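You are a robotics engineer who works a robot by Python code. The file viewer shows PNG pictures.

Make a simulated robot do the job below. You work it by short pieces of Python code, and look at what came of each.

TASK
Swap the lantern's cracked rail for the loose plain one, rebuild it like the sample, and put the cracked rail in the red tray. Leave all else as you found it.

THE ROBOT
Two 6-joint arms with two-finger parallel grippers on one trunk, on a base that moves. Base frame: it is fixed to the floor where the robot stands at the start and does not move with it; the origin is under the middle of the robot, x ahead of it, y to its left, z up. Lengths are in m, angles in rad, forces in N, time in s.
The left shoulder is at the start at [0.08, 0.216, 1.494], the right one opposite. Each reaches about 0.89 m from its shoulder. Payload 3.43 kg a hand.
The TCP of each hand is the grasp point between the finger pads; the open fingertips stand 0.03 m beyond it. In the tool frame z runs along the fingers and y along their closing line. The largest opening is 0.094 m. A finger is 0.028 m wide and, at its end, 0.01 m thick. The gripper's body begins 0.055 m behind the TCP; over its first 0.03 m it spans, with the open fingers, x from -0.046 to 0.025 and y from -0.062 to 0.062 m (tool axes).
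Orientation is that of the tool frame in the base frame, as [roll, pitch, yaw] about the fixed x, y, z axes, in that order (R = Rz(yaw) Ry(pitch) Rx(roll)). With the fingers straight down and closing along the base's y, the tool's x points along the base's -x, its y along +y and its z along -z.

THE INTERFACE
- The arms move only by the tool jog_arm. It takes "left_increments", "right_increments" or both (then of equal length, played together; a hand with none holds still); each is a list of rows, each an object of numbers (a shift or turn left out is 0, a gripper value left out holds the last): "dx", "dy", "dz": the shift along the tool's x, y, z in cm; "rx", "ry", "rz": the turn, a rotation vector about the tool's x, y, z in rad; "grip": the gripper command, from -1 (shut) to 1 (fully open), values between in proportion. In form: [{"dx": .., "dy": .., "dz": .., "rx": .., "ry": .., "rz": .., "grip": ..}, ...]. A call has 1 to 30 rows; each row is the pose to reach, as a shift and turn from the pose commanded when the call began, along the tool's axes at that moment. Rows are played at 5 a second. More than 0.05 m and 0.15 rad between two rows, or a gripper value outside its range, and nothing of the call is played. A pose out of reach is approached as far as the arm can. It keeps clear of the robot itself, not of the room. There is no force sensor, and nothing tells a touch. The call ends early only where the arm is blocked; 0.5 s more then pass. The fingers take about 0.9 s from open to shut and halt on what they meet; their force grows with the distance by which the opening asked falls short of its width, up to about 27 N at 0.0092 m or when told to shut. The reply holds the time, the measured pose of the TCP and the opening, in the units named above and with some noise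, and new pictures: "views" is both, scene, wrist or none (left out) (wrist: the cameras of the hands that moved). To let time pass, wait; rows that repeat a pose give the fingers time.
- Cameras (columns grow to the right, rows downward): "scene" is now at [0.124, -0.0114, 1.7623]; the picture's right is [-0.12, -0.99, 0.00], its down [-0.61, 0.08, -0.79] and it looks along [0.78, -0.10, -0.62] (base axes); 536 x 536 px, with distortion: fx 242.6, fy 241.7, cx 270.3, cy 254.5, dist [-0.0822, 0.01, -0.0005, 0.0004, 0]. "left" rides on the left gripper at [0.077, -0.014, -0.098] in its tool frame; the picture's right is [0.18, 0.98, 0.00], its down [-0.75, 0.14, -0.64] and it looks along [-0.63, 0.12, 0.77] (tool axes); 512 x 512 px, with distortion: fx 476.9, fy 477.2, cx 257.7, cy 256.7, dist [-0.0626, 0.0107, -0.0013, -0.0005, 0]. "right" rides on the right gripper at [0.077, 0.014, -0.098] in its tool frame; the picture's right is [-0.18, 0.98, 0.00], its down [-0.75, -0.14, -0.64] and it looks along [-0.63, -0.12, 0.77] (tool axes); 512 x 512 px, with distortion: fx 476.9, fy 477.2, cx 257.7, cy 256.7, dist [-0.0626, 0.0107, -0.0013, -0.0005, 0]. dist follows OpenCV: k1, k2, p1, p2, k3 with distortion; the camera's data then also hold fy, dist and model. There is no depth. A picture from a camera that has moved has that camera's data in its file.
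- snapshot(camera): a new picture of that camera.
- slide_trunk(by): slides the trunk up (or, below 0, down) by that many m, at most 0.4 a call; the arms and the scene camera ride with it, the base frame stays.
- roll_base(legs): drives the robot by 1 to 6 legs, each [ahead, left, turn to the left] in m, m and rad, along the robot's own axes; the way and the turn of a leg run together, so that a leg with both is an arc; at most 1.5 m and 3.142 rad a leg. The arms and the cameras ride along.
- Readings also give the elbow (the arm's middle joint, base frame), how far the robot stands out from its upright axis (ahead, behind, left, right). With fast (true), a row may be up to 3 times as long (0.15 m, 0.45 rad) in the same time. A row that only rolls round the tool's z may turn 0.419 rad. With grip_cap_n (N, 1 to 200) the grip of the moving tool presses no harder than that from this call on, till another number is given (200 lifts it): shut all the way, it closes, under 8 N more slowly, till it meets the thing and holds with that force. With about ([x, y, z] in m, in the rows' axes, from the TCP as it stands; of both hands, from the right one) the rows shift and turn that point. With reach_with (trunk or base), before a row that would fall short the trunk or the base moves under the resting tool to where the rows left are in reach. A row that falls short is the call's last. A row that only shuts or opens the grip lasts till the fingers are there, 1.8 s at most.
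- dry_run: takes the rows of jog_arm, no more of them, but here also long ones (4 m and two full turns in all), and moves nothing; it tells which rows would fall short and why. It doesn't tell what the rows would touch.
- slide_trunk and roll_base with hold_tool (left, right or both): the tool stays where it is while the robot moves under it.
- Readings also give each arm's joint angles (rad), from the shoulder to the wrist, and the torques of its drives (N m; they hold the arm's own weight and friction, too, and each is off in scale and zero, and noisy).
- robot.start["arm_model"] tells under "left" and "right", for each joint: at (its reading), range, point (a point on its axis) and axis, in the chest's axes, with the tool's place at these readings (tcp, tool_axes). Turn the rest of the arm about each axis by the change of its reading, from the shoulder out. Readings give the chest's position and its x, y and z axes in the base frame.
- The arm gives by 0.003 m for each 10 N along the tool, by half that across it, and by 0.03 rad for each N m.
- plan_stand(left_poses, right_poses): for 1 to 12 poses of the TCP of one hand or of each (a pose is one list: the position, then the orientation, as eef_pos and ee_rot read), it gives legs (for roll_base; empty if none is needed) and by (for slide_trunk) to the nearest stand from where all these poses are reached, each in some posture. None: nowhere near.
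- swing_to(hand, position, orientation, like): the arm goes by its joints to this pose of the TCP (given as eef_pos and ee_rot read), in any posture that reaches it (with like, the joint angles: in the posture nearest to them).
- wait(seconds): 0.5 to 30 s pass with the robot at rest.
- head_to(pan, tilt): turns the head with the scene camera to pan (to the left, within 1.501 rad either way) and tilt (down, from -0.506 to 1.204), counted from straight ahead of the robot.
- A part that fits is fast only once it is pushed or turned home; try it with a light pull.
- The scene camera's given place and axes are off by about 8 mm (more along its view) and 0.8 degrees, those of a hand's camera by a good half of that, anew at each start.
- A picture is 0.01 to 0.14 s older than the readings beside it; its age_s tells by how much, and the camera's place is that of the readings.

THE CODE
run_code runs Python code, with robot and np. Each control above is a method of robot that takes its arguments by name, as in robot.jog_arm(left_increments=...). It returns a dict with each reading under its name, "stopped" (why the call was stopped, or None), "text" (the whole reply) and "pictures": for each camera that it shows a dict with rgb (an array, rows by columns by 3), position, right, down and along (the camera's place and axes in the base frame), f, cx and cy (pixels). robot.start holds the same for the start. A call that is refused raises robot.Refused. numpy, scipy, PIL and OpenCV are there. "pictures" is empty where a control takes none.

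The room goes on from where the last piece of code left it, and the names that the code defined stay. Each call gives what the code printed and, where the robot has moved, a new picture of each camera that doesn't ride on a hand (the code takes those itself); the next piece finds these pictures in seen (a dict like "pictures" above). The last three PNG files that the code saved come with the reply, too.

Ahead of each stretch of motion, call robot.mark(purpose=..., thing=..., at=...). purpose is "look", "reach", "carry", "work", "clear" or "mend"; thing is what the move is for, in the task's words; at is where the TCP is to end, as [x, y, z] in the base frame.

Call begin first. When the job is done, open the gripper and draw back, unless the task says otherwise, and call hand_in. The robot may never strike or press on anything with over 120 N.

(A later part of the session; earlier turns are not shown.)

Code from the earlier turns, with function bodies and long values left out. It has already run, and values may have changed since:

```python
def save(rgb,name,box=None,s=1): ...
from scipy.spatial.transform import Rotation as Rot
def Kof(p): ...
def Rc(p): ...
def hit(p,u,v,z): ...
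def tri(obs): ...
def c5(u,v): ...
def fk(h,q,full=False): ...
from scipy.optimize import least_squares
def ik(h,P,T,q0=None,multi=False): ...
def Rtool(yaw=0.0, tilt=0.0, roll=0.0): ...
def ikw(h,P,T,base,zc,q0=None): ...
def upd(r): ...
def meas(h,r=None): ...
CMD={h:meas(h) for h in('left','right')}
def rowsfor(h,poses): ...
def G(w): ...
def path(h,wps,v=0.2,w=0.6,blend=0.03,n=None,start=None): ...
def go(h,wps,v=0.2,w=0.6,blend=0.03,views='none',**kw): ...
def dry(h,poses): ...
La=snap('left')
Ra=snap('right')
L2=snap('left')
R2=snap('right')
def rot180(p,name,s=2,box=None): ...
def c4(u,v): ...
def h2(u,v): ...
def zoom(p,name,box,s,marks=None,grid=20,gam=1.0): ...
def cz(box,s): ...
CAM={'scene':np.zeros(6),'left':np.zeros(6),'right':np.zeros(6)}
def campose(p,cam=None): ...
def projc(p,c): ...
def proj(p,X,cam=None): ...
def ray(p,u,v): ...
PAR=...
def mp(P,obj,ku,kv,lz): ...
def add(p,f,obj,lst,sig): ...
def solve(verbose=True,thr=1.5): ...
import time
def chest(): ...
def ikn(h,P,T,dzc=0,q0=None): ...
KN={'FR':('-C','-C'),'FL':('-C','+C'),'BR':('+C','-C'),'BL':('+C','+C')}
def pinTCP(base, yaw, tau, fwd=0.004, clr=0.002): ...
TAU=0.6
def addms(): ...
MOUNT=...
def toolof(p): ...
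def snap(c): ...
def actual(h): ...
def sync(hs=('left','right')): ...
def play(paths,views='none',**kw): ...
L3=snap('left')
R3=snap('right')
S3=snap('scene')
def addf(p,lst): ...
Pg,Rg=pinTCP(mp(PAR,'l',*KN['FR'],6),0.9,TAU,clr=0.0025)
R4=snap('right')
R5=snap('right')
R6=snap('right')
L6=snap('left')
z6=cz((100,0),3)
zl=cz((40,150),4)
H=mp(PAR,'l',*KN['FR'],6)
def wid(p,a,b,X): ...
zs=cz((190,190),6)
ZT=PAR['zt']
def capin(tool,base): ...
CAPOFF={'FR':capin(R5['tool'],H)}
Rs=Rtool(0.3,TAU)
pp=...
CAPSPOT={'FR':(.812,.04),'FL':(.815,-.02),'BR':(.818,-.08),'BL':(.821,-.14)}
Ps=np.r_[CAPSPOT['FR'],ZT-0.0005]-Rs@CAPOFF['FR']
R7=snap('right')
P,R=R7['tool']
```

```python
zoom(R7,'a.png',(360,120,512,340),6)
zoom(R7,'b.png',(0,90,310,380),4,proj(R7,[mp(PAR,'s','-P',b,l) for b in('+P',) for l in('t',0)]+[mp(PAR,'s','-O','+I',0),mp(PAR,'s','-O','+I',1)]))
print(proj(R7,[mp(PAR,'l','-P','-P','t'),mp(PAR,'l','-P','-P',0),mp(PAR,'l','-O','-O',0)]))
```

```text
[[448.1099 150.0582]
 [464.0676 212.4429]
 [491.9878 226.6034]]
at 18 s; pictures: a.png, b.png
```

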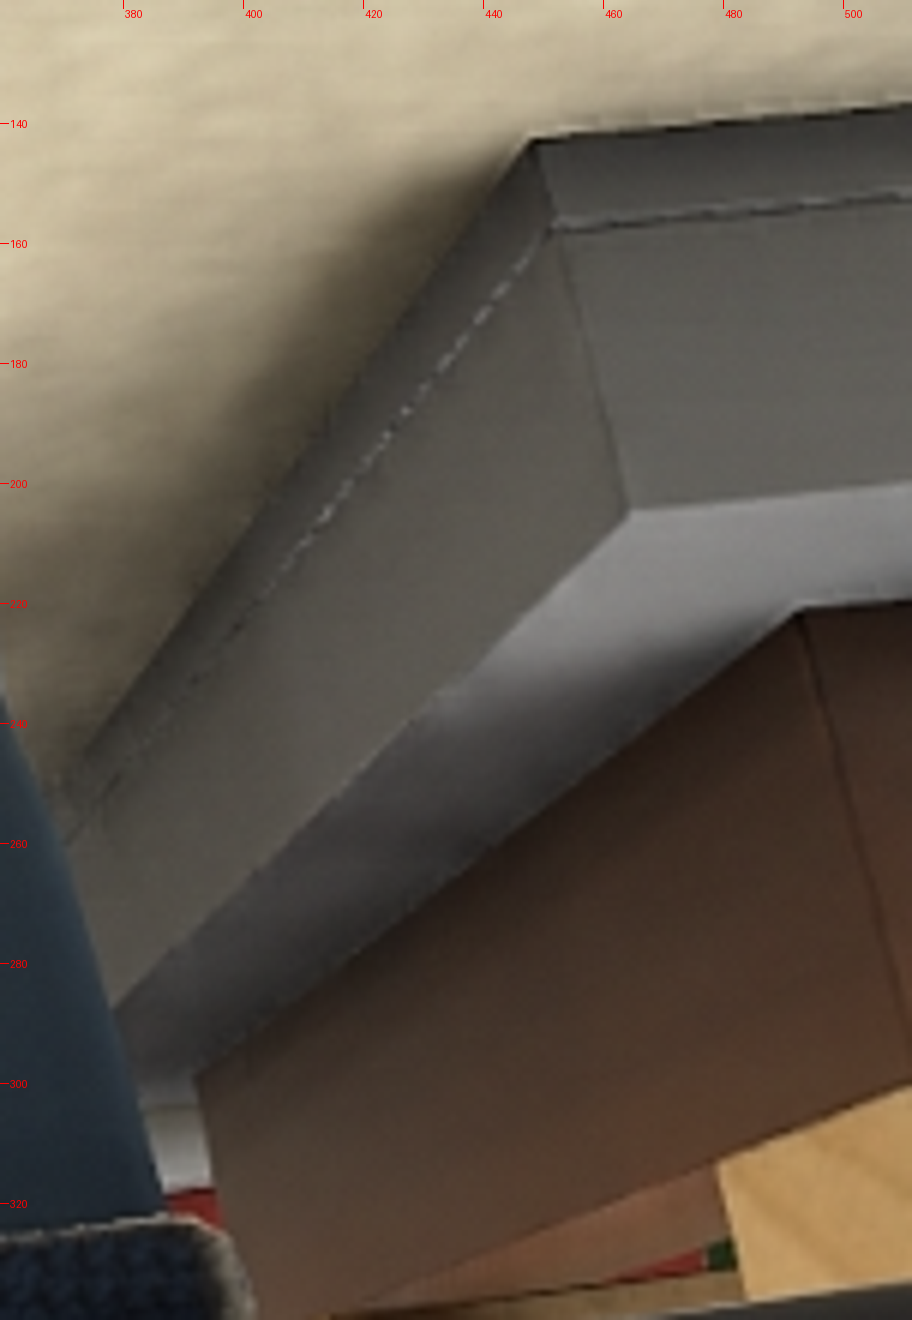

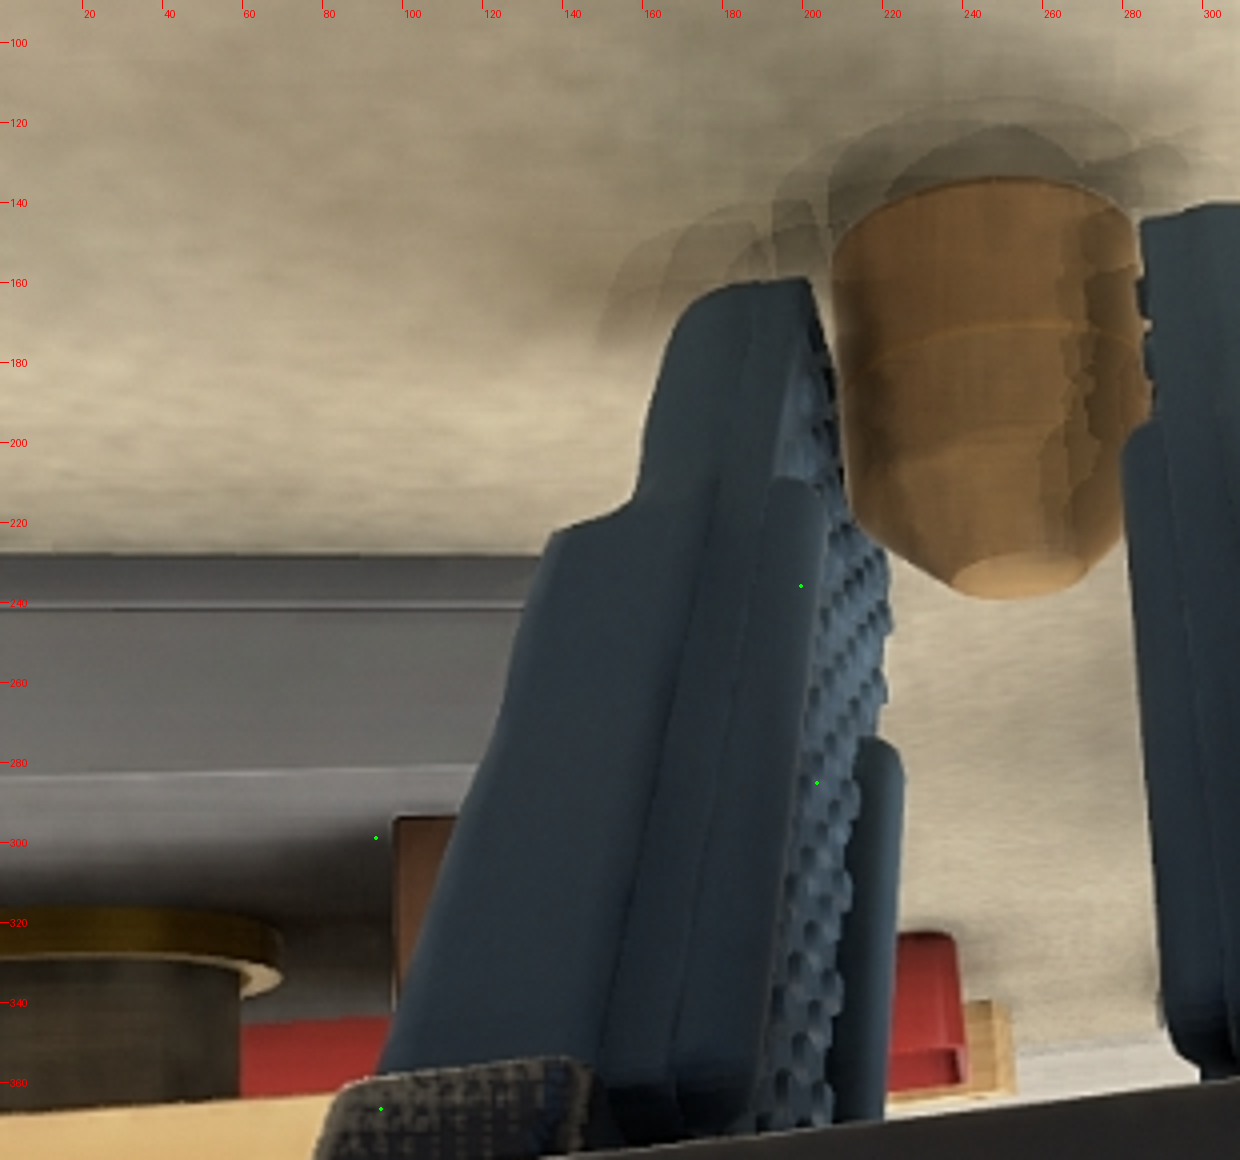

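```python
add(R7,cz((360,120),6),'l',[('-P','-P','t',532,140),('-P','-P',0,629,511),('-O','-O',0,798,611),('+O','-O',0,194,1075)],0.6)
add(R7,cz((0,90),4),'s',[('-O','+I',0,394,817)],0.8)
solve()
ZT=PAR['zt']
for k in KN: print(k,mp(PAR,'l',*KN[k],6))
R5['cam']='right';CAPOFF['FR']=capin(R5['tool'],mp(PAR,'l',*KN['FR'],6));P,R=R7['tool'];print(CAPOFF,'cap base',P+R@CAPOFF['FR'],ZT)
```

```text
cost 76.75890455768818 {'lx': '0.8878(0.4)', 'ly': '0.2121(0.3)', 'la': '0.1580(1.6)', 'sx': '0.9623(0.5)', 'sy': '-0.0732(0.3)', 'sa': '-0.1544(2.0)', 'zt': '0.7821(0.7)', 'tp': '0.0234(0.3)', 'pl': '0.0897(0.3)', 'h': '0.0299(0.1)', 'w': '0.0275(0.1)', 's': '0.1140(0.2)', 'kh': '0.0272(0.2)', 'fy': '0.0483(0.2)', 'fx': '0.0139(0.1)', 'fz': '0.0297(0.7)'}
scene [-0.0014  0.0006 -0.0053 -0.011  -0.0047 -0.01  ] [0.0034 0.0034 0.0037 0.0036 0.0036 0.0037]
left [-0.002   0.0057  0.0025 -0.002  -0.0002  0.003 ] [0.0005 0.0006 0.0007 0.0013 0.0015 0.0012]
right [ 0.001   0.0004 -0.0003  0.0102  0.0102 -0.0009] [0.0004 0.0005 0.0006 0.0011 0.0015 0.0012]
right ('f', -1, 1) [ 0.0698 -1.5417]
right ('l', '-O', '+O', 6) [0.8502 1.3586]
FR [0.8405 0.1469 0.9852]
FL [0.8226 0.2594 0.9852]
BR [0.953  0.1648 0.9852]
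BL [0.9351 0.2773 0.9852]
{'FR': array([0.0123, 0.0009, 0.0362])} cap base [0.8104 0.0396 0.7831] 0.7821451151898795
at 18 s; pictures: none, as the robot has not moved
```

```python
TAU=0.45
GO=G(0.048)
Ps=CMD['right'][0]+[0,0,-.0018]
CAPPOS={'FR':(R7['tool'][0]+R7['tool'][1]@CAPOFF['FR'])[:2]}
CYAW={'FR':.9,'FL':1.25,'BR':.75,'BL':.92}
Pg,Rg=pinTCP(mp(PAR,'l',*KN['FL'],6),CYAW['FL'],TAU,fwd=.005,clr=0.002)
pp=path('right',[(Ps+[-.005,0,.05],Rs,GO),([.79,.05,1.06],Rtool(.7,TAU),GO),(Pg+[0,0,.045],Rg,GO),(Pg,Rg,GO,.07)],v=.25,blend=.04,start=(Ps,Rs))
dry('right',pp)
r=play({'right':[(Ps,Rs,None),(Ps,Rs,GO)]})
R8=snap('right')
robot.mark(purpose='reach',thing='lantern cap (front left)',at=Pg.tolist())
r=play({'right':pp})
R9=snap('right');L9=snap('left')
zoom(R8,'a.png',(100,60,420,380),2);zoom(R9,'b.png',(100,60,420,380),3,proj(R9,[mp(PAR,'l',*KN['FL'],'k')]));zoom(L9,'c.png',(0,0,512,400),2)
```

```text
every row is in reach
right t=19.4 at [0.7999 0.0358 0.8181] err mm [-2.3 -0.2  0. ] mrad [ 3.  -0.9  1. ] gap 0.0479 tq [-0.59, 2.9, -0.77, 6.25, -0.45, 0.34, 0.01]
chest [0.4813, 0.0217, 1.4932]
right t=22.6 at [0.8208 0.2545 1.0226] err mm [-0.1  0.3  2.3] mrad [ 6.1  6.3 -2.5] gap 0.0479 tq [-0.88, 11.35, -0.7, 7.38, 0.09, 0.56, 0.0]
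chest [0.4815, 0.0221, 1.4932]
at 23 s; pictures: scene, a.png, b.png, c.png
```

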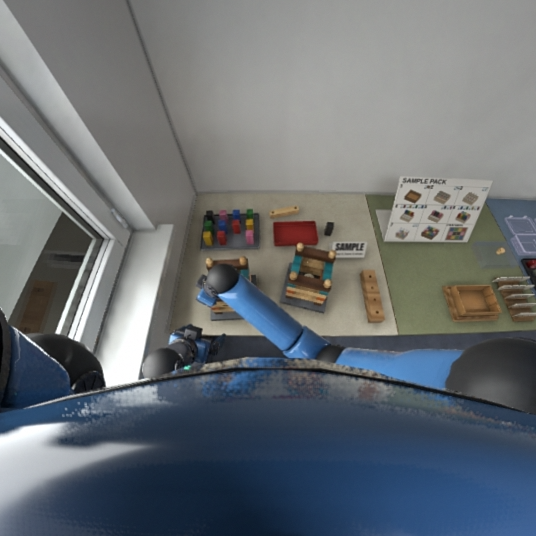

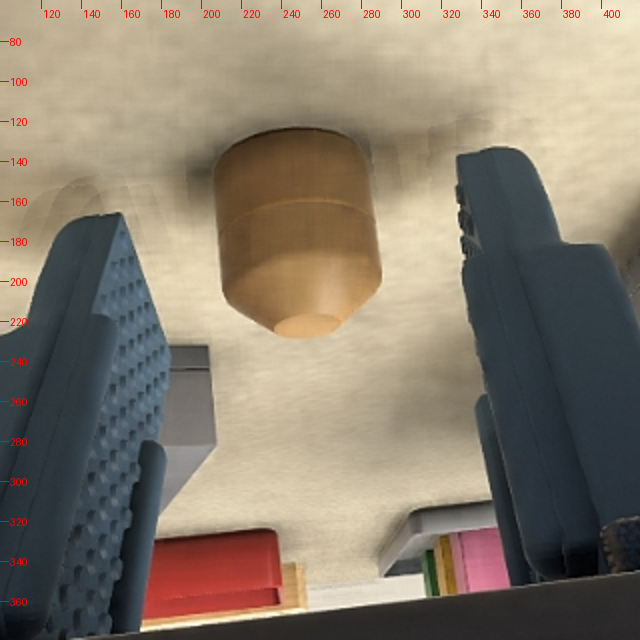

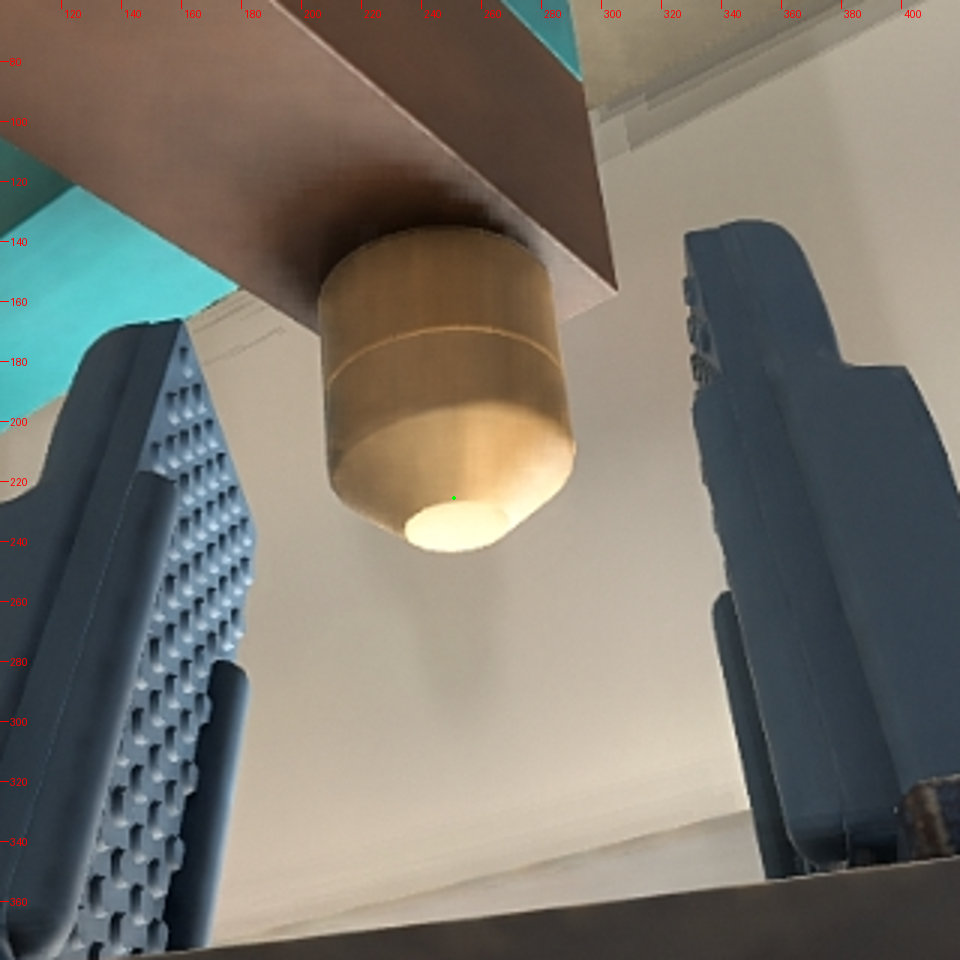

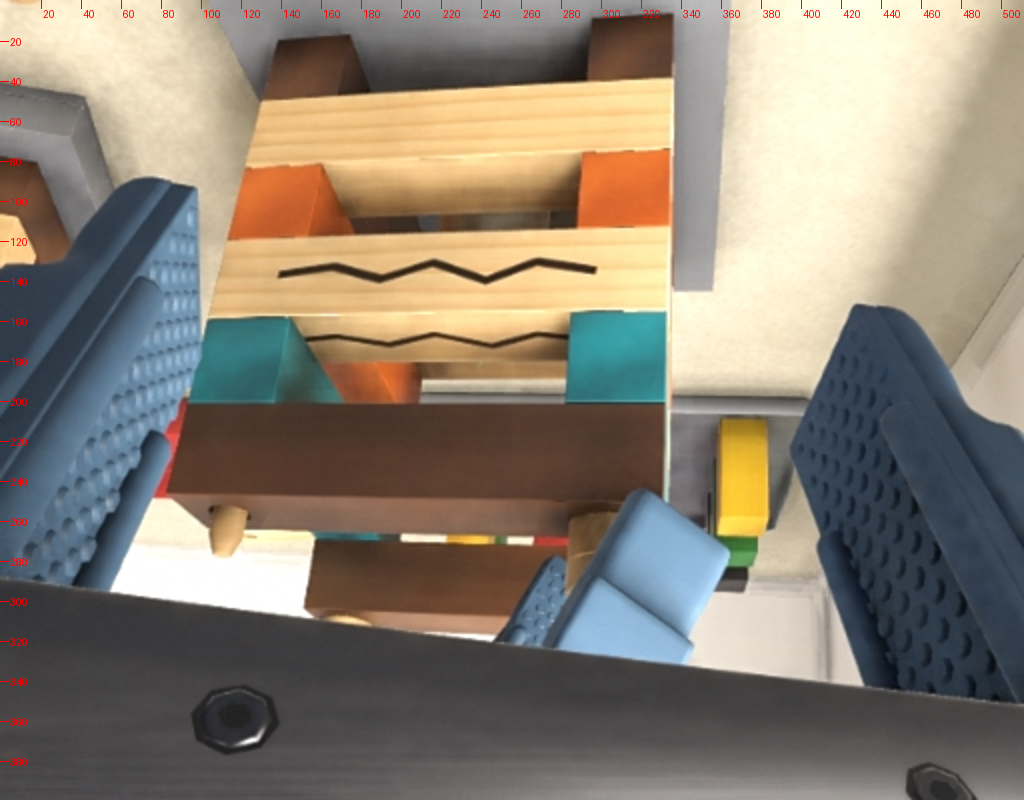

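```python
R9b=snap('right');print(R9['position'],R9b['position'],R9['age_s'],R9b['age_s'],np.abs(R9['rgb'].astype(float)-R9b['rgb']).mean())
for n,p in dict(L2=L2,R2=R2,La=La,Ra=Ra,L3=L3,R3=R3,R7=R7).items(): print(n,p['adj']*1000)
for n,p in dict(R4=R4,R5=R5,R6=R6,R7=R7,R8=R8,R9=R9).items(): print(n,p['tool'][0],p['age_s'])
def allpts(p,obj='l'): 
    return proj(p,[mp(PAR,obj,a,b,l) for a in('-O','-I','+I','+O') for b in('-O','+O') for l in (5,6)]+[mp(PAR,obj,*KN[k],'k') for k in KN])
zoom(R9b,'a.png',(0,0,400,300),3,allpts(R9b));zoom(R4,'b.png',(60,0,512,340),3,allpts(R4))
zoom(R8,'c.png',(100,100,400,380),4,proj(R8,[mp(PAR,'s','-P','+P',l) for l in('t',0)]+[mp(PAR,'l','-P','-P',l) for l in('t',0)]+[np.r_[CAPPOS['FR'],ZT+PAR['kh']]]))
```

```text
[0.7723 0.1525 1.077 ] [0.7723 0.1525 1.077 ] 0.02 0.02 10.505315144856771
L2 [ 0.4534  0.1036  0.5428 -0.5917  0.9547  0.0777]
R2 [ 0.1943 -0.6653  0.8224  0.6872  0.0131 -0.4709]
La [ 0.013  -0.0956 -0.0125  0.3053  0.0654  0.1871]
Ra [ 0.1911 -0.0158 -0.0106  0.0022  0.9429 -0.0894]
L3 [-0.528   0.0662 -0.4818  0.1891 -1.0548 -0.1504]
R3 [ 0.1117  0.0404 -0.7764  0.0727  0.4405  0.3197]
R7 [-0.5773  0.6279 -0.0091 -0.4499 -1.171   0.1971]
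R4 [0.8347 0.1379 1.0219] 0.032
R5 [0.8348 0.1381 1.0219] 0.035
R6 [0.8343 0.1373 1.0454] 0.039
R7 [0.8008 0.0355 0.8199] 0.028
R8 [0.7999 0.0358 0.8181] 0.014
R9 [0.8208 0.2545 1.0226] 0.02
at 23 s; pictures: a.png, b.png, c.png
```

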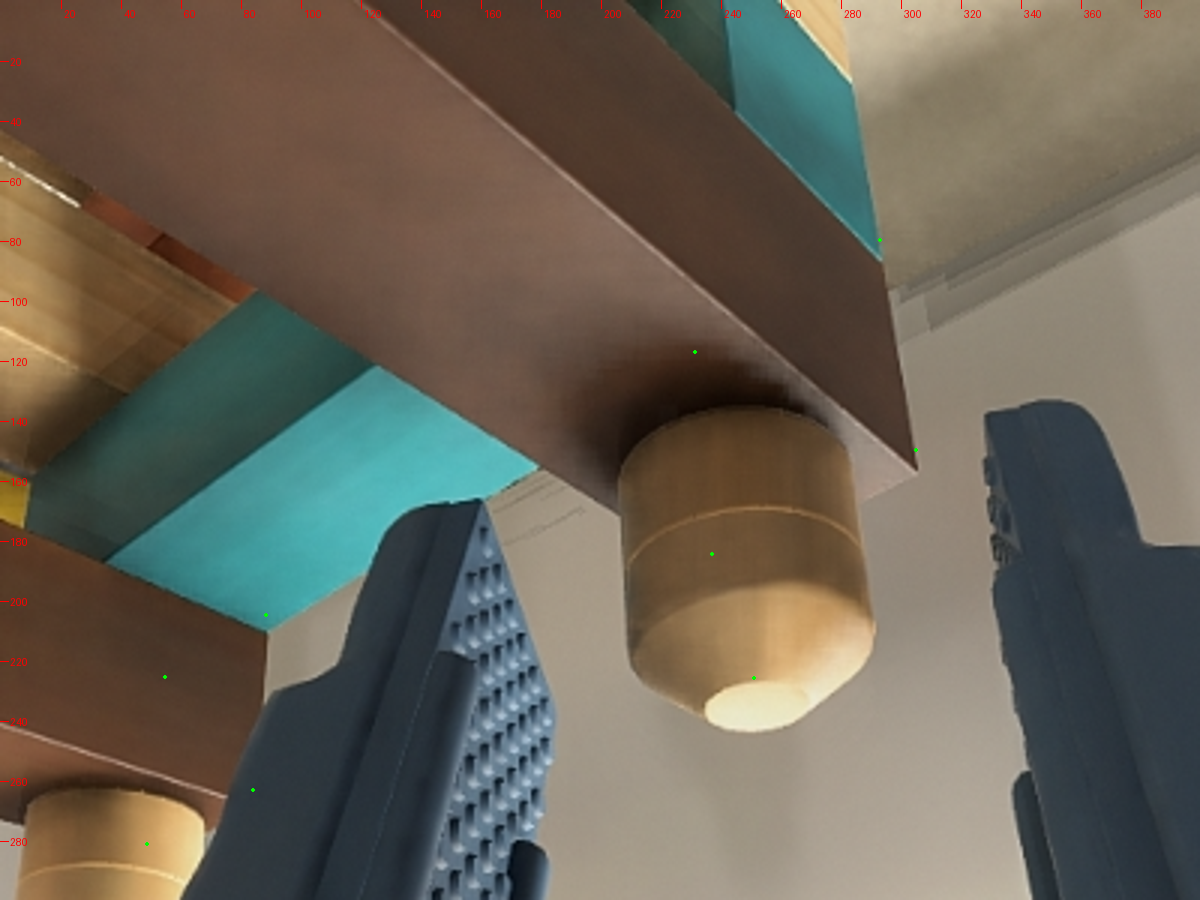

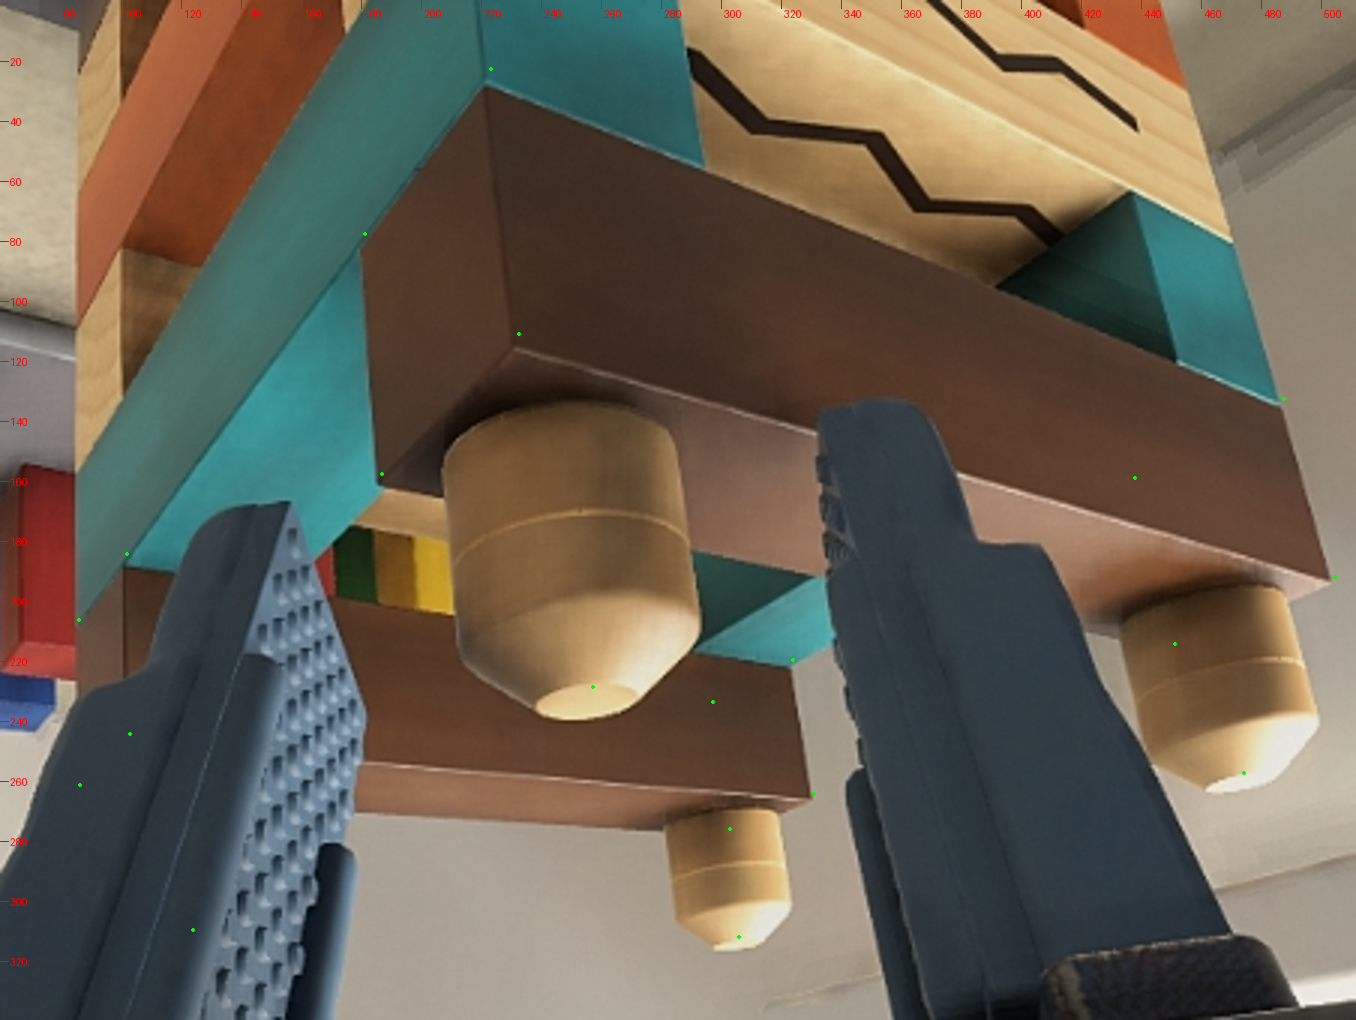

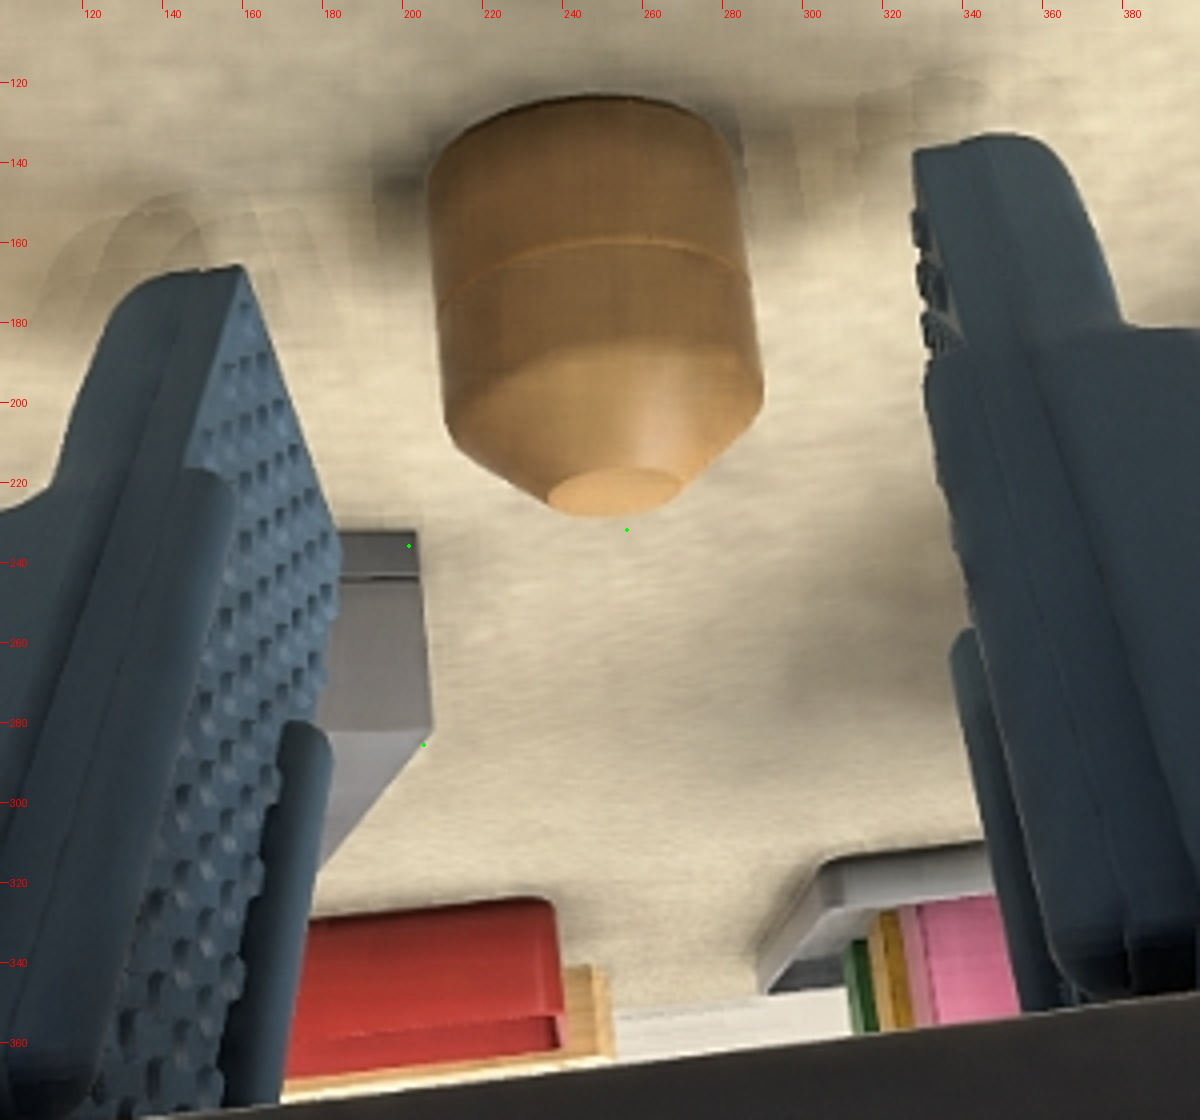

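```python
src=r'''
from scipy.ndimage import map_coordinates,gaussian_filter
def Rz(a): return Rot.from_euler('z',a).as_matrix()
def box(c,R,half,holes=False): return dict(t='box',c=np.array(c,float),R=R,half=np.array(half,float),holes=holes)
def rev(c,R,prof,rings): return dict(t='rev',c=np.array(c,float),R=R,prof=np.array(prof,float),rings=rings)
def lpt(u,v,z,obj='l'): return np.r_[np.array([PAR[obj+'x'],PAR[obj+'y']])+Rz(PAR[obj+'a'])[:2,:2]@[u,v],z]
def lz(l): return PAR['zt']+PAR['tp']+l*PAR['h']
def railhalf(): return [(PAR['s']+PAR['w'])/2,PAR['w']/2,PAR['h']/2]
def slot(l,sg,obj='l'):
    s=PAR['s']/2*sg
    return (lpt(0,s,lz(l+.5),obj),Rz(PAR[obj+'a'])) if l%2==0 else (lpt(s,0,lz(l+.5),obj),Rz(PAR[obj+'a']+np.pi/2))
KS={'FR':(-1,-1),'FL':(-1,1),'BR':(1,-1),'BL':(1,1)}
def postxy(k,z,obj='l'): return lpt(KS[k][0]*PAR['s']/2,KS[k][1]*PAR['s']/2,z,obj)
def cappart(c,R=None): return rev(c,np.eye(3) if R is None else R,[(CR,0),(CR,CH1),(CR2,PAR['kh'])],[0,2])
def scene_parts(gone=(),caps=(),sample=True):
    D={}
    for obj in(('l','s') if sample else ('l',)):
        D[obj+'plate']=box(lpt(0,0,PAR['zt']+PAR['tp']/2,obj),Rz(PAR[obj+'a']),[PAR['pl'],PAR['pl'],PAR['tp']/2])
        for l in range(6):
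            for sg in(-1,1):
                n='%s%d%s'%(obj,l,'+' if sg>0 else '-')
                if n not in gone: D[n]=box(*slot(l,sg,obj),railhalf())
        for k in KS:
            if obj=='s' or k in caps: D[obj+'cap'+k]=cappart(postxy(k,lz(6),obj))
            else: D['post'+k]=rev(postxy(k,lz(6)),np.eye(3),[(.005,-.09),(.005,PH1),(PR2,PH)],[2])
    return D
def blocked(part,o,X,eps=0.0006):
    oo=(o-part['c'])@part['R'];d=(X-o)@part['R'];L=np.linalg.norm(d,axis=1)
    if part['t']=='box':
        h=part['half']-eps*0.4
        with np.errstate(divide='ignore',invalid='ignore'): t1=(-h-oo)/d;t2=(h-oo)/d
        tn=np.minimum(t1,t2).max(1);tf=np.maximum(t1,t2).min(1)
        return (tn<tf)&(tn>0)&(tn<1-eps/L)
    pr=part['prof'];a=(d[:,:2]**2).sum(1);t0=-(d[:,:2]@oo[:2])/a;out=np.zeros(len(X),bool)
    for k in np.linspace(-1,1,21):
        t=t0+k*pr[:,0].max()/np.sqrt(a);Q=oo+d*t[:,None]
        out|=(t>0)&(t<1-eps/L)&(Q[:,2]>pr[0,1]+eps*.4)&(Q[:,2]<pr[-1,1]-eps*.4)&(np.hypot(Q[:,0],Q[:,1])<np.interp(Q[:,2],pr[:,1],pr[:,0])-eps*.4)
    return out
def samples(part,o,step=0.002):
    oo=(o-part['c'])@part['R'];P=[];T=[]
    if part['t']=='box':
        h=part['half']
        for ax in range(3):
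            i,j=(ax+1)%3,(ax+2)%3
            for si in(-1,1):
                for sj in(-1,1):
                    if oo[i]*si>h[i] or oo[j]*sj>h[j]:
                        for t in np.linspace(-h[ax]+.0015,h[ax]-.0015,max(3,int(2*h[ax]/step))):
                            q=np.zeros(3);q[ax]=t;q[i]=si*h[i];q[j]=sj*h[j];P.append(q);T.append(np.eye(3)[ax])
        if part['holes']:
            for sx in(-1,1):
                for a in np.linspace(0,2*np.pi,28,endpoint=False):
                    P.append([sx*PAR['s']/2+HR*np.cos(a),HR*np.sin(a),h[2]*np.sign(oo[2])]);T.append([-np.sin(a),np.cos(a),0])
    else:
        pr=part['prof'];a0=np.arctan2(oo[1],oo[0]);dd=np.hypot(oo[0],oo[1])
        for (r0,z0),(r1,z1) in zip(pr[:-1],pr[1:]):
            m=(r1-r0)/(z1-z0);cs=(r0+m*(oo[2]-z0))/dd
            if abs(cs)>=1: continue
            for sg in(-1,1):
                a=a0+sg*np.arccos(cs);A=np.array([r0*np.cos(a),r0*np.sin(a),z0]);B=np.array([r1*np.cos(a),r1*np.sin(a),z1]);n=max(3,int(np.linalg.norm(B-A)/step*2))
                for t in np.linspace(.08,.92,n): P.append(A+(B-A)*t);T.append((B-A)/np.linalg.norm(B-A))
        for i in part['rings']:
            r,z=pr[i]
            for a in np.linspace(0,2*np.pi,max(14,int(r*3000)),endpoint=False): P.append([r*np.cos(a),r*np.sin(a),z]);T.append([-np.sin(a),np.cos(a),0])
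    return np.array(P).reshape(-1,3),np.array(T).reshape(-1,3)
def handboxes(tool,gap,m=0.0015):
    P,R=tool;out=[]
    for s in(-1,1):
        out.append(box(P+R@[0,s*(gap/2+.0055),.02],R,[.014+m,.0055+m,.01+m]))
        out.append(box(P+R@[0,s*(gap/2+.0085),-.022],R,[.014+m,.0105+m,.036+m]))
    return out
def tooltrue(p):
    e=CAM[p['cam']];o,Rw=campose(p);Rn=Rw@Rot.from_rotvec(e[3:]).as_matrix().T;on=o-Rn@e[:3]
    t,M=MOUNT[p['cam']];R=Rn@M.T;return on-R@t,R
def vis(p,D,use,extra=(),step=0.002):
    o,Rw=campose(p);out=[];blk=list(D.values())+list(extra)
    if p['cam']!='scene': blk+=handboxes(tooltrue(p),p['gap'])
    for n in use:
        part=D[n];Pl,Tl=samples(part,o,step)
        if not len(Pl): continue
        X=Pl@part['R'].T+part['c'];c=(X-o)@Rw;ok=(c[:,2]>0.02)&(np.hypot(c[:,0],c[:,1])<c[:,2]*(0.85 if p['cam']!='scene' else 1.4))
        uv=projc(p,c);W=p['rgb'].shape[0];ok&=(uv>5).all(1)&(uv<W-6).all(1)
        if p['cam']=='left': ok&=uv[:,1]<287+.13*uv[:,0]-7
        if p['cam']=='right': ok&=uv[:,1]<394-.118*uv[:,0]-7
        if not ok.any(): continue
        Pl,Tl,X=Pl[ok],Tl[ok],X[ok];ok=np.ones(len(X),bool)
        for b in blk: ok&=~blocked(b,o,X)
        if ok.any(): out.append((n,Pl[ok],Tl[ok]))
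    return out
def imgs(p):
    if 'g' not in p: p['g']=[gaussian_filter(np.sqrt(p['rgb'][:,:,k]/255.),0.6) for k in range(3)]
    return p['g']
def profile(p,uv,n,offs):
    t=np.c_[-n[:,1],n[:,0]];g=0
    for im in imgs(p):
        acc=0
        for s in(-1.5,0,1.5):
            Q=uv[:,None,:]+offs[None,:,None]*n[:,None,:]+s*t[:,None,:];A=Q+.6*n[:,None,:];B=Q-.6*n[:,None,:]
            acc=acc+map_coordinates(im,[A[...,1],A[...,0]],order=1,mode='nearest')-map_coordinates(im,[B[...,1],B[...,0]],order=1,mode='nearest')
        g=g+(acc/3)**2
    return np.sqrt(g)
def world(D,V): return np.concatenate([Pl@D[n]['R'].T+D[n]['c'] for n,Pl,Tl in V]),np.concatenate([Tl@D[n]['R'].T for n,Pl,Tl in V])
def match(p,D,V,rng,coarse=0):
    X,T=world(D,V);uv=proj(p,X);t=proj(p,X+T*1e-4)-uv;t/=np.linalg.norm(t,axis=1)[:,None];n=np.c_[t[:,1],-t[:,0]];d0=np.zeros(len(X))
    if coarse:
        offs=np.arange(-coarse*1.5,coarse*1.5+.1,.5);g=np.minimum(profile(p,uv,n,offs),.1);g=gaussian_filter(g,(0,2));best=(-1,)
        for du in np.arange(-coarse,coarse+.1,1):
            for dv in np.arange(-coarse,coarse+.1,1):
                d=n@[du,dv];s=g[np.arange(len(X)),np.round((d-offs[0])*2).astype(int)].mean()*(1-.1*(du*du+dv*dv)/coarse**2)
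                if s>best[0]: best=(s,d)
        d0=best[1]
    offs=np.arange(-rng,rng+.01,.25);u0=uv+n*d0[:,None];g=profile(p,u0,n,offs);i=(g*np.exp(-.5*(offs/rng)**2)).argmax(1);gm=g[np.arange(len(X)),i]
    w=(gm>.025)&(i>0)&(i<len(offs)-1)
    return u0+n*offs[i][:,None],n,w*np.minimum(gm/.08,1)
def efit(views,x0,setx,prior,coarse=10,rngs=(4,2.5,2,1.5),sig=1.0,step=.002):
    """views: list of (p, fD, use, extra); setx applies the parameters; prior(x) gives residuals"""
    x=np.array(x0,float)
    for it,rng in enumerate(rngs):
        setx(x);M=[]
        for p,fD,use,extra in views:
            D=fD();V=vis(p,D,[n for n in D if use(n)],extra,step)
            if V: M.append((p,fD,V)+match(p,D,V,rng,coarse if it==0 else 0))
        def f(x):
            setx(x);return np.concatenate([((proj(p,world(fD(),V)[0])-q)*n).sum(1)*w/sig for p,fD,V,q,n,w in M]+[prior(x)])
        s=least_squares(f,x,loss='soft_l1',f_scale=1.0,x_scale=1e-3,max_nfev=15);x=s.x
    setx(x);W=np.concatenate([m[5] for m in M]);res=s.fun[:len(W)][W>0]
    return x,np.sqrt(np.diag(np.linalg.pinv(s.jac.T@s.jac))),'n %d/%d med %.2f'%(len(res),len(W),np.median(np.abs(res))*sig)
def locate(p,D,use=lambda n:True,extra=(),coarse=12,quiet=False):
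    def setx(x): p['adj']=x.copy()
    x,sd,info=efit([(p,lambda:D,use,extra)],p.get('adj',np.zeros(6)),setx,lambda x:x/([.002]*3+[.004]*3),coarse)
    if p['cam']!='scene':
        P,R=tooltrue(p)
        if not quiet: print('locate',p['cam'],info,'true TCP',P,'true-read mm',np.round((P-p['tool'][0])*1e3,1),'mrad',np.round(Rot.from_matrix(R@p['tool'][1].T).as_rotvec()*1e3,1),'sd',np.round(sd*1e3,1))
        return P,R
def show(p,D,name,box=(0,0,512,400),s=3,use=lambda n:True,extra=(),gam=1.0):
    V=vis(p,D,[n for n in D if use(n)],extra,0.003);zoom(p,name,box,s,proj(p,world(D,V)[0]) if V else None,gam=gam)
'''
open('efit.py','w').write(src);exec(src)
CR,CH1,CR2=.012,.0205,.005;PH,PH1,PR2=.012,.004,.0029;HR=.0064
L2['gap']=R2['gap']=La['gap']=Ra['gap']=.094
for p in(La,Ra):p['tool']=toolof(p)
t=time.time()
D1=scene_parts(caps=['FR','FL','BR','BL']);D2=scene_parts(caps=['FL','BR','BL'])
for p,D in((R4,D1),(R9b,D2),(L3,D1),(R3,D1),(R7,D2)): locate(p,D)
print(time.time()-t)
show(R9b,D2,'a.png');show(R4,D1,'b.png')
```

```text
locate right n 1112/1132 med 0.25 true TCP [0.834  0.1381 1.0205] true-read mm [-0.7  0.2 -1.4] mrad [ 1.8  1.7 -1.5] sd [0.1 0.1 0.1 0.4 0.3 0.4]
locate right n 419/429 med 0.25 true TCP [0.8202 0.2529 1.0204] true-read mm [-0.6 -1.6 -2.1] mrad [-0.5 -0.   1.5] sd [0.2 0.1 0.2 0.9 0.9 0.8]
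locate left n 2265/2335 med 0.47 true TCP [0.6868 0.2353 1.0299] true-read mm [-0.7 -1.3  0.1] mrad [-1.3 -1.1  4.1] sd [0.1 0.2 0.1 0.5 0.4 0.3]
locate right n 1135/1154 med 0.25 true TCP [0.8177 0.1168 1.063 ] true-read mm [-0.7 -0.9  0.2] mrad [ 2.6  1.8 -0.1] sd [0.1 0.1 0.1 0.5 0.4 0.5]
locate right n 280/305 med 0.25 true TCP [0.802  0.0349 0.8207] true-read mm [ 1.2 -0.7  0.9] mrad [-3.2  1.9  2.5] sd [0.4 0.3 0.3 1.6 2.2 0.6]
13.297487258911133
at 23 s; pictures: a.png, b.png
```

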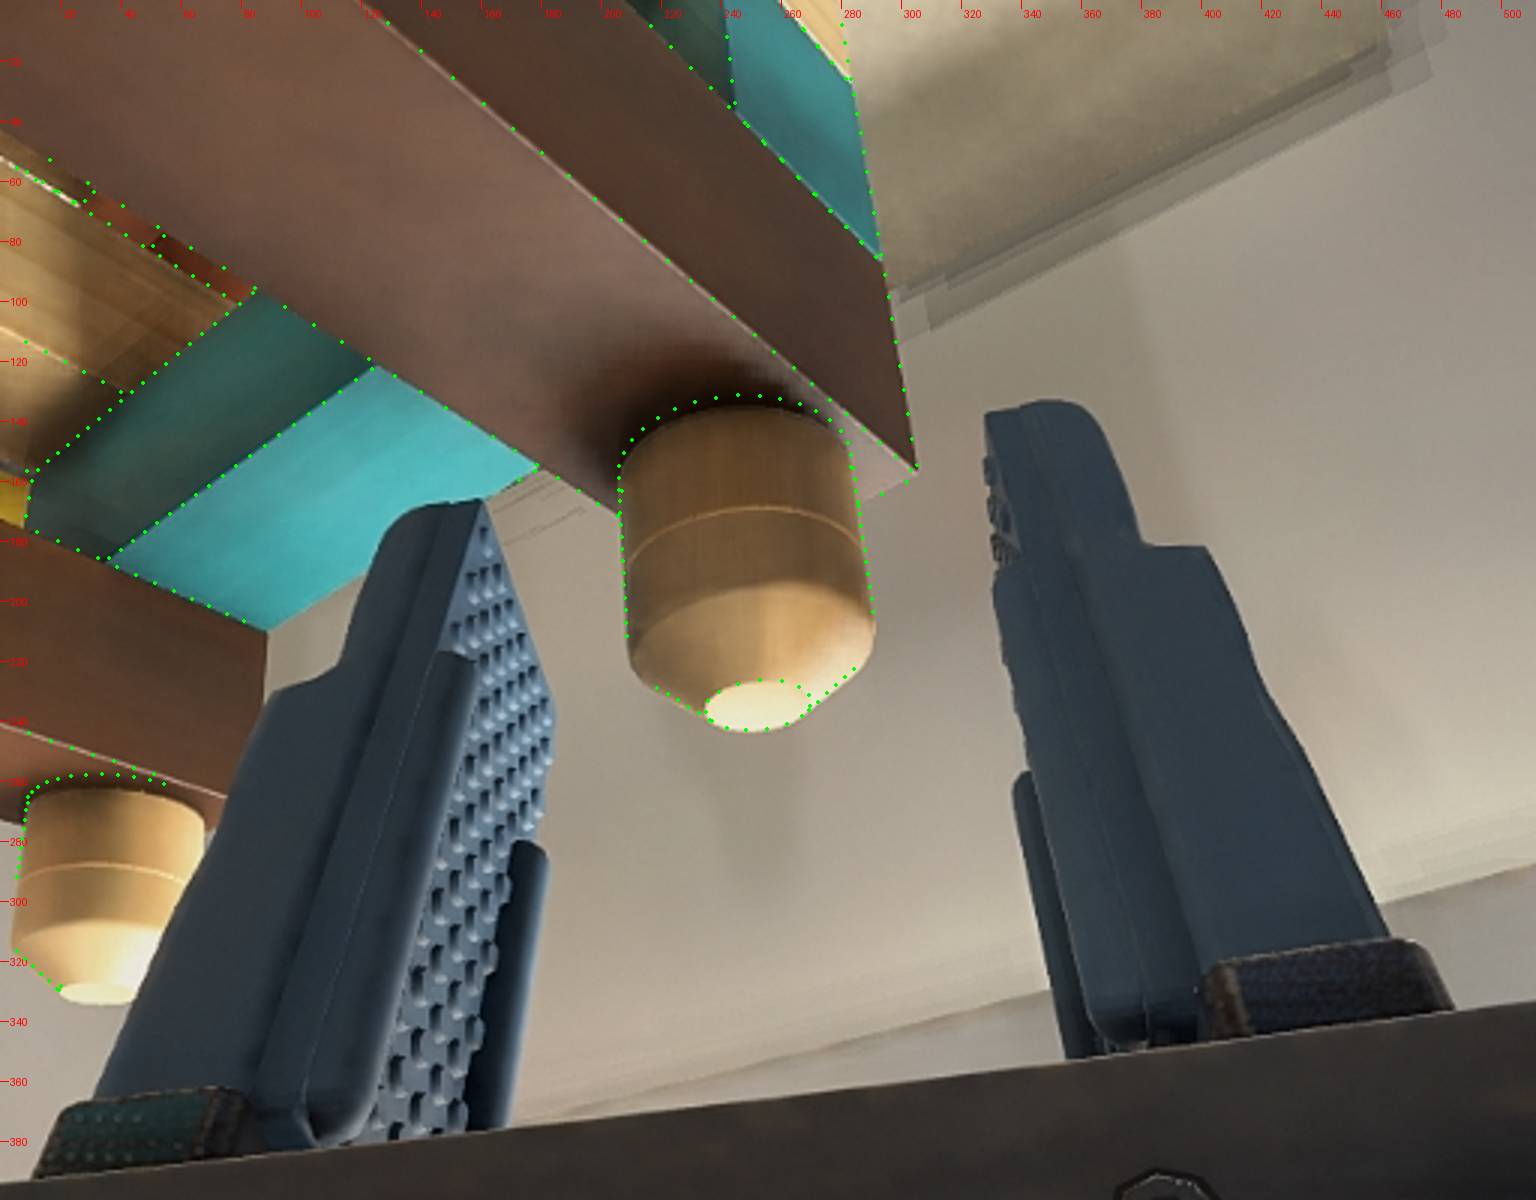

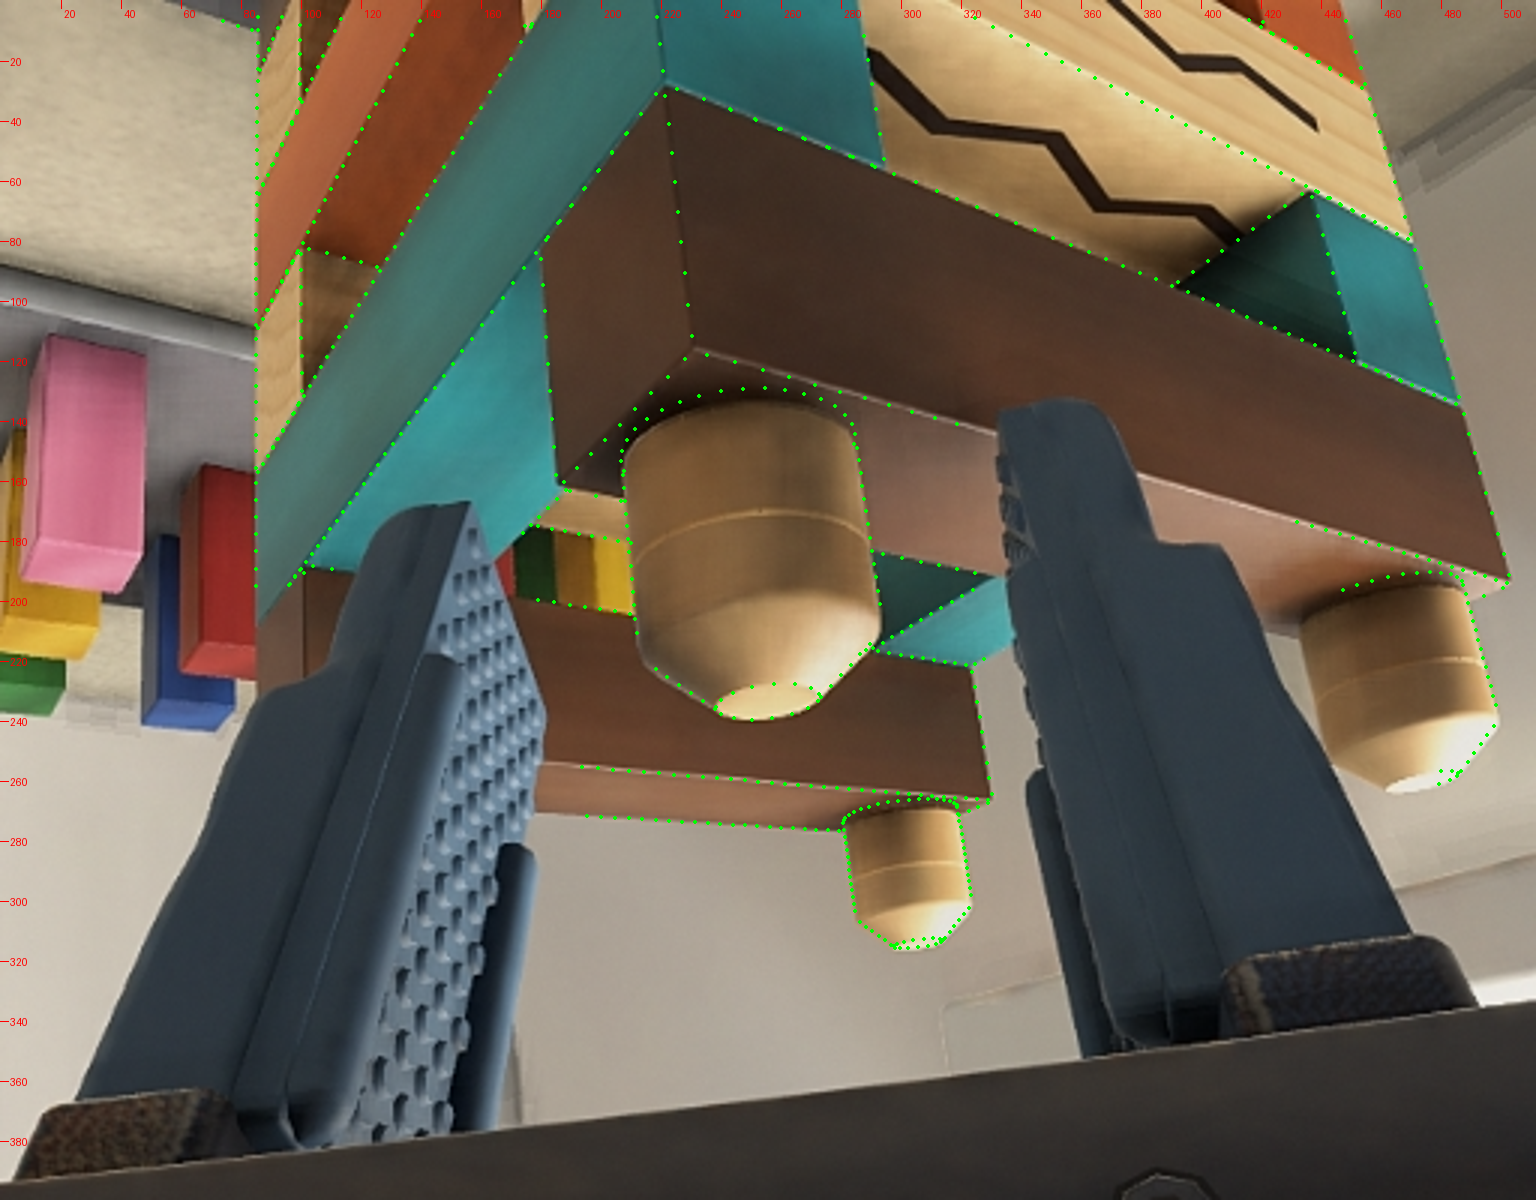

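```python
CG=0.0012;CHT=0.026;CH1=.0193
def cappart(c,R=None): return rev(c,np.eye(3) if R is None else R,[(CR,0),(CR,CH1),(CR2,CHT)],[0,2])
_sp=scene_parts
def scene_parts(gone=(),caps=(),sample=True):
    D=_sp(gone,caps,sample)
    for n in D:
        if 'cap' in n: D[n]['c']=D[n]['c']+[0,0,CG]
    return D
def setx(x):
    global CG,CHT,CH1,CR,CR2
    CG,CHT,CH1,CR,CR2=x
# direct fit by re-sampling the shapes
def capres(x,M):
    setx(x);out=[]
    for p,k,par,q,n,w in M:
        c=postxy(k,lz(6)+CG);pr=np.array([(CR,0),(CR,CH1),(CR2,CHT)])
        s,a=par.T;r=np.interp(s,[0,1,2],pr[:,0]);z=np.interp(s,[0,1,2],pr[:,1])
        out.append(((proj(p,c+np.c_[r*np.cos(a),r*np.sin(a),z])-q)*n).sum(1)*w)
    return np.concatenate(out)
for it in range(3):
    M=[]
    for p,caps in((R4,list(KS)),(R3,list(KS)),(R9b,['FL','BR','BL']),(L3,list(KS))):
        D=scene_parts(caps=caps)
        for k in caps:
            V=vis(p,D,['lcap'+k])
            if not V: continue
            q,n,w=match(p,D,V,2.5);Pl=V[0][1]
            M.append((p,k,np.c_[np.interp(Pl[:,2],[0,CH1,CHT],[0,1,2]),np.arctan2(Pl[:,1],Pl[:,0])],q,n,w))
    s=least_squares(capres,[CG,CHT,CH1,CR,CR2],args=(M,),loss='soft_l1',x_scale=1e-3);setx(s.x)
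print(CG,CHT,CH1,CR,CR2)
D2=scene_parts(caps=['FL','BR','BL'])
held=[cappart(R6['tool'][0]+R6['tool'][1]@CAPOFF['FR'])]
locate(R6,D2,use=lambda n:'post' not in n,extra=held);locate(R8,D2);locate(L6,D2,use=lambda n:'post' not in n)
print('tip',tri([(R6,*z6(431,353)),(L6,*zl(287,508))]),postxy('FR',lz(6)))
show(R6,D2,'a.png',(170,30,330,170),7,extra=held);show(L6,D2,'b.png',(70,220,170,300),10)
```

```text
0.0017905988669993998 0.02558044593936934 0.019534282189016768 0.011957272507263842 0.0050684670227603415
locate right n 865/879 med 0.24 true TCP [0.8345 0.1373 1.0455] true-read mm [0.2 0.  0.2] mrad [1.9 1.4 0.9] sd [0.1 0.1 0.1 0.6 0.5 0.5]
locate right n 128/134 med 0.10 true TCP [0.8013 0.0352 0.8194] true-read mm [ 1.4 -0.6  1.3] mrad [-2.6  1.2 -4. ] sd [0.7 0.5 0.2 2.9 3.2 0.8]
locate left n 2175/2270 med 0.46 true TCP [0.6865 0.235  1.03  ] true-read mm [-0.9 -1.4  0.2] mrad [-1.1 -1.7  4.6] sd [0.1 0.2 0.1 0.5 0.4 0.3]
tip (array([0.8412, 0.1469, 0.998 ]), [array([0. , 0.3]), array([-0. , -0.2])]) [0.8405 0.1469 0.9852]
at 23 s; pictures: a.png, b.png
```

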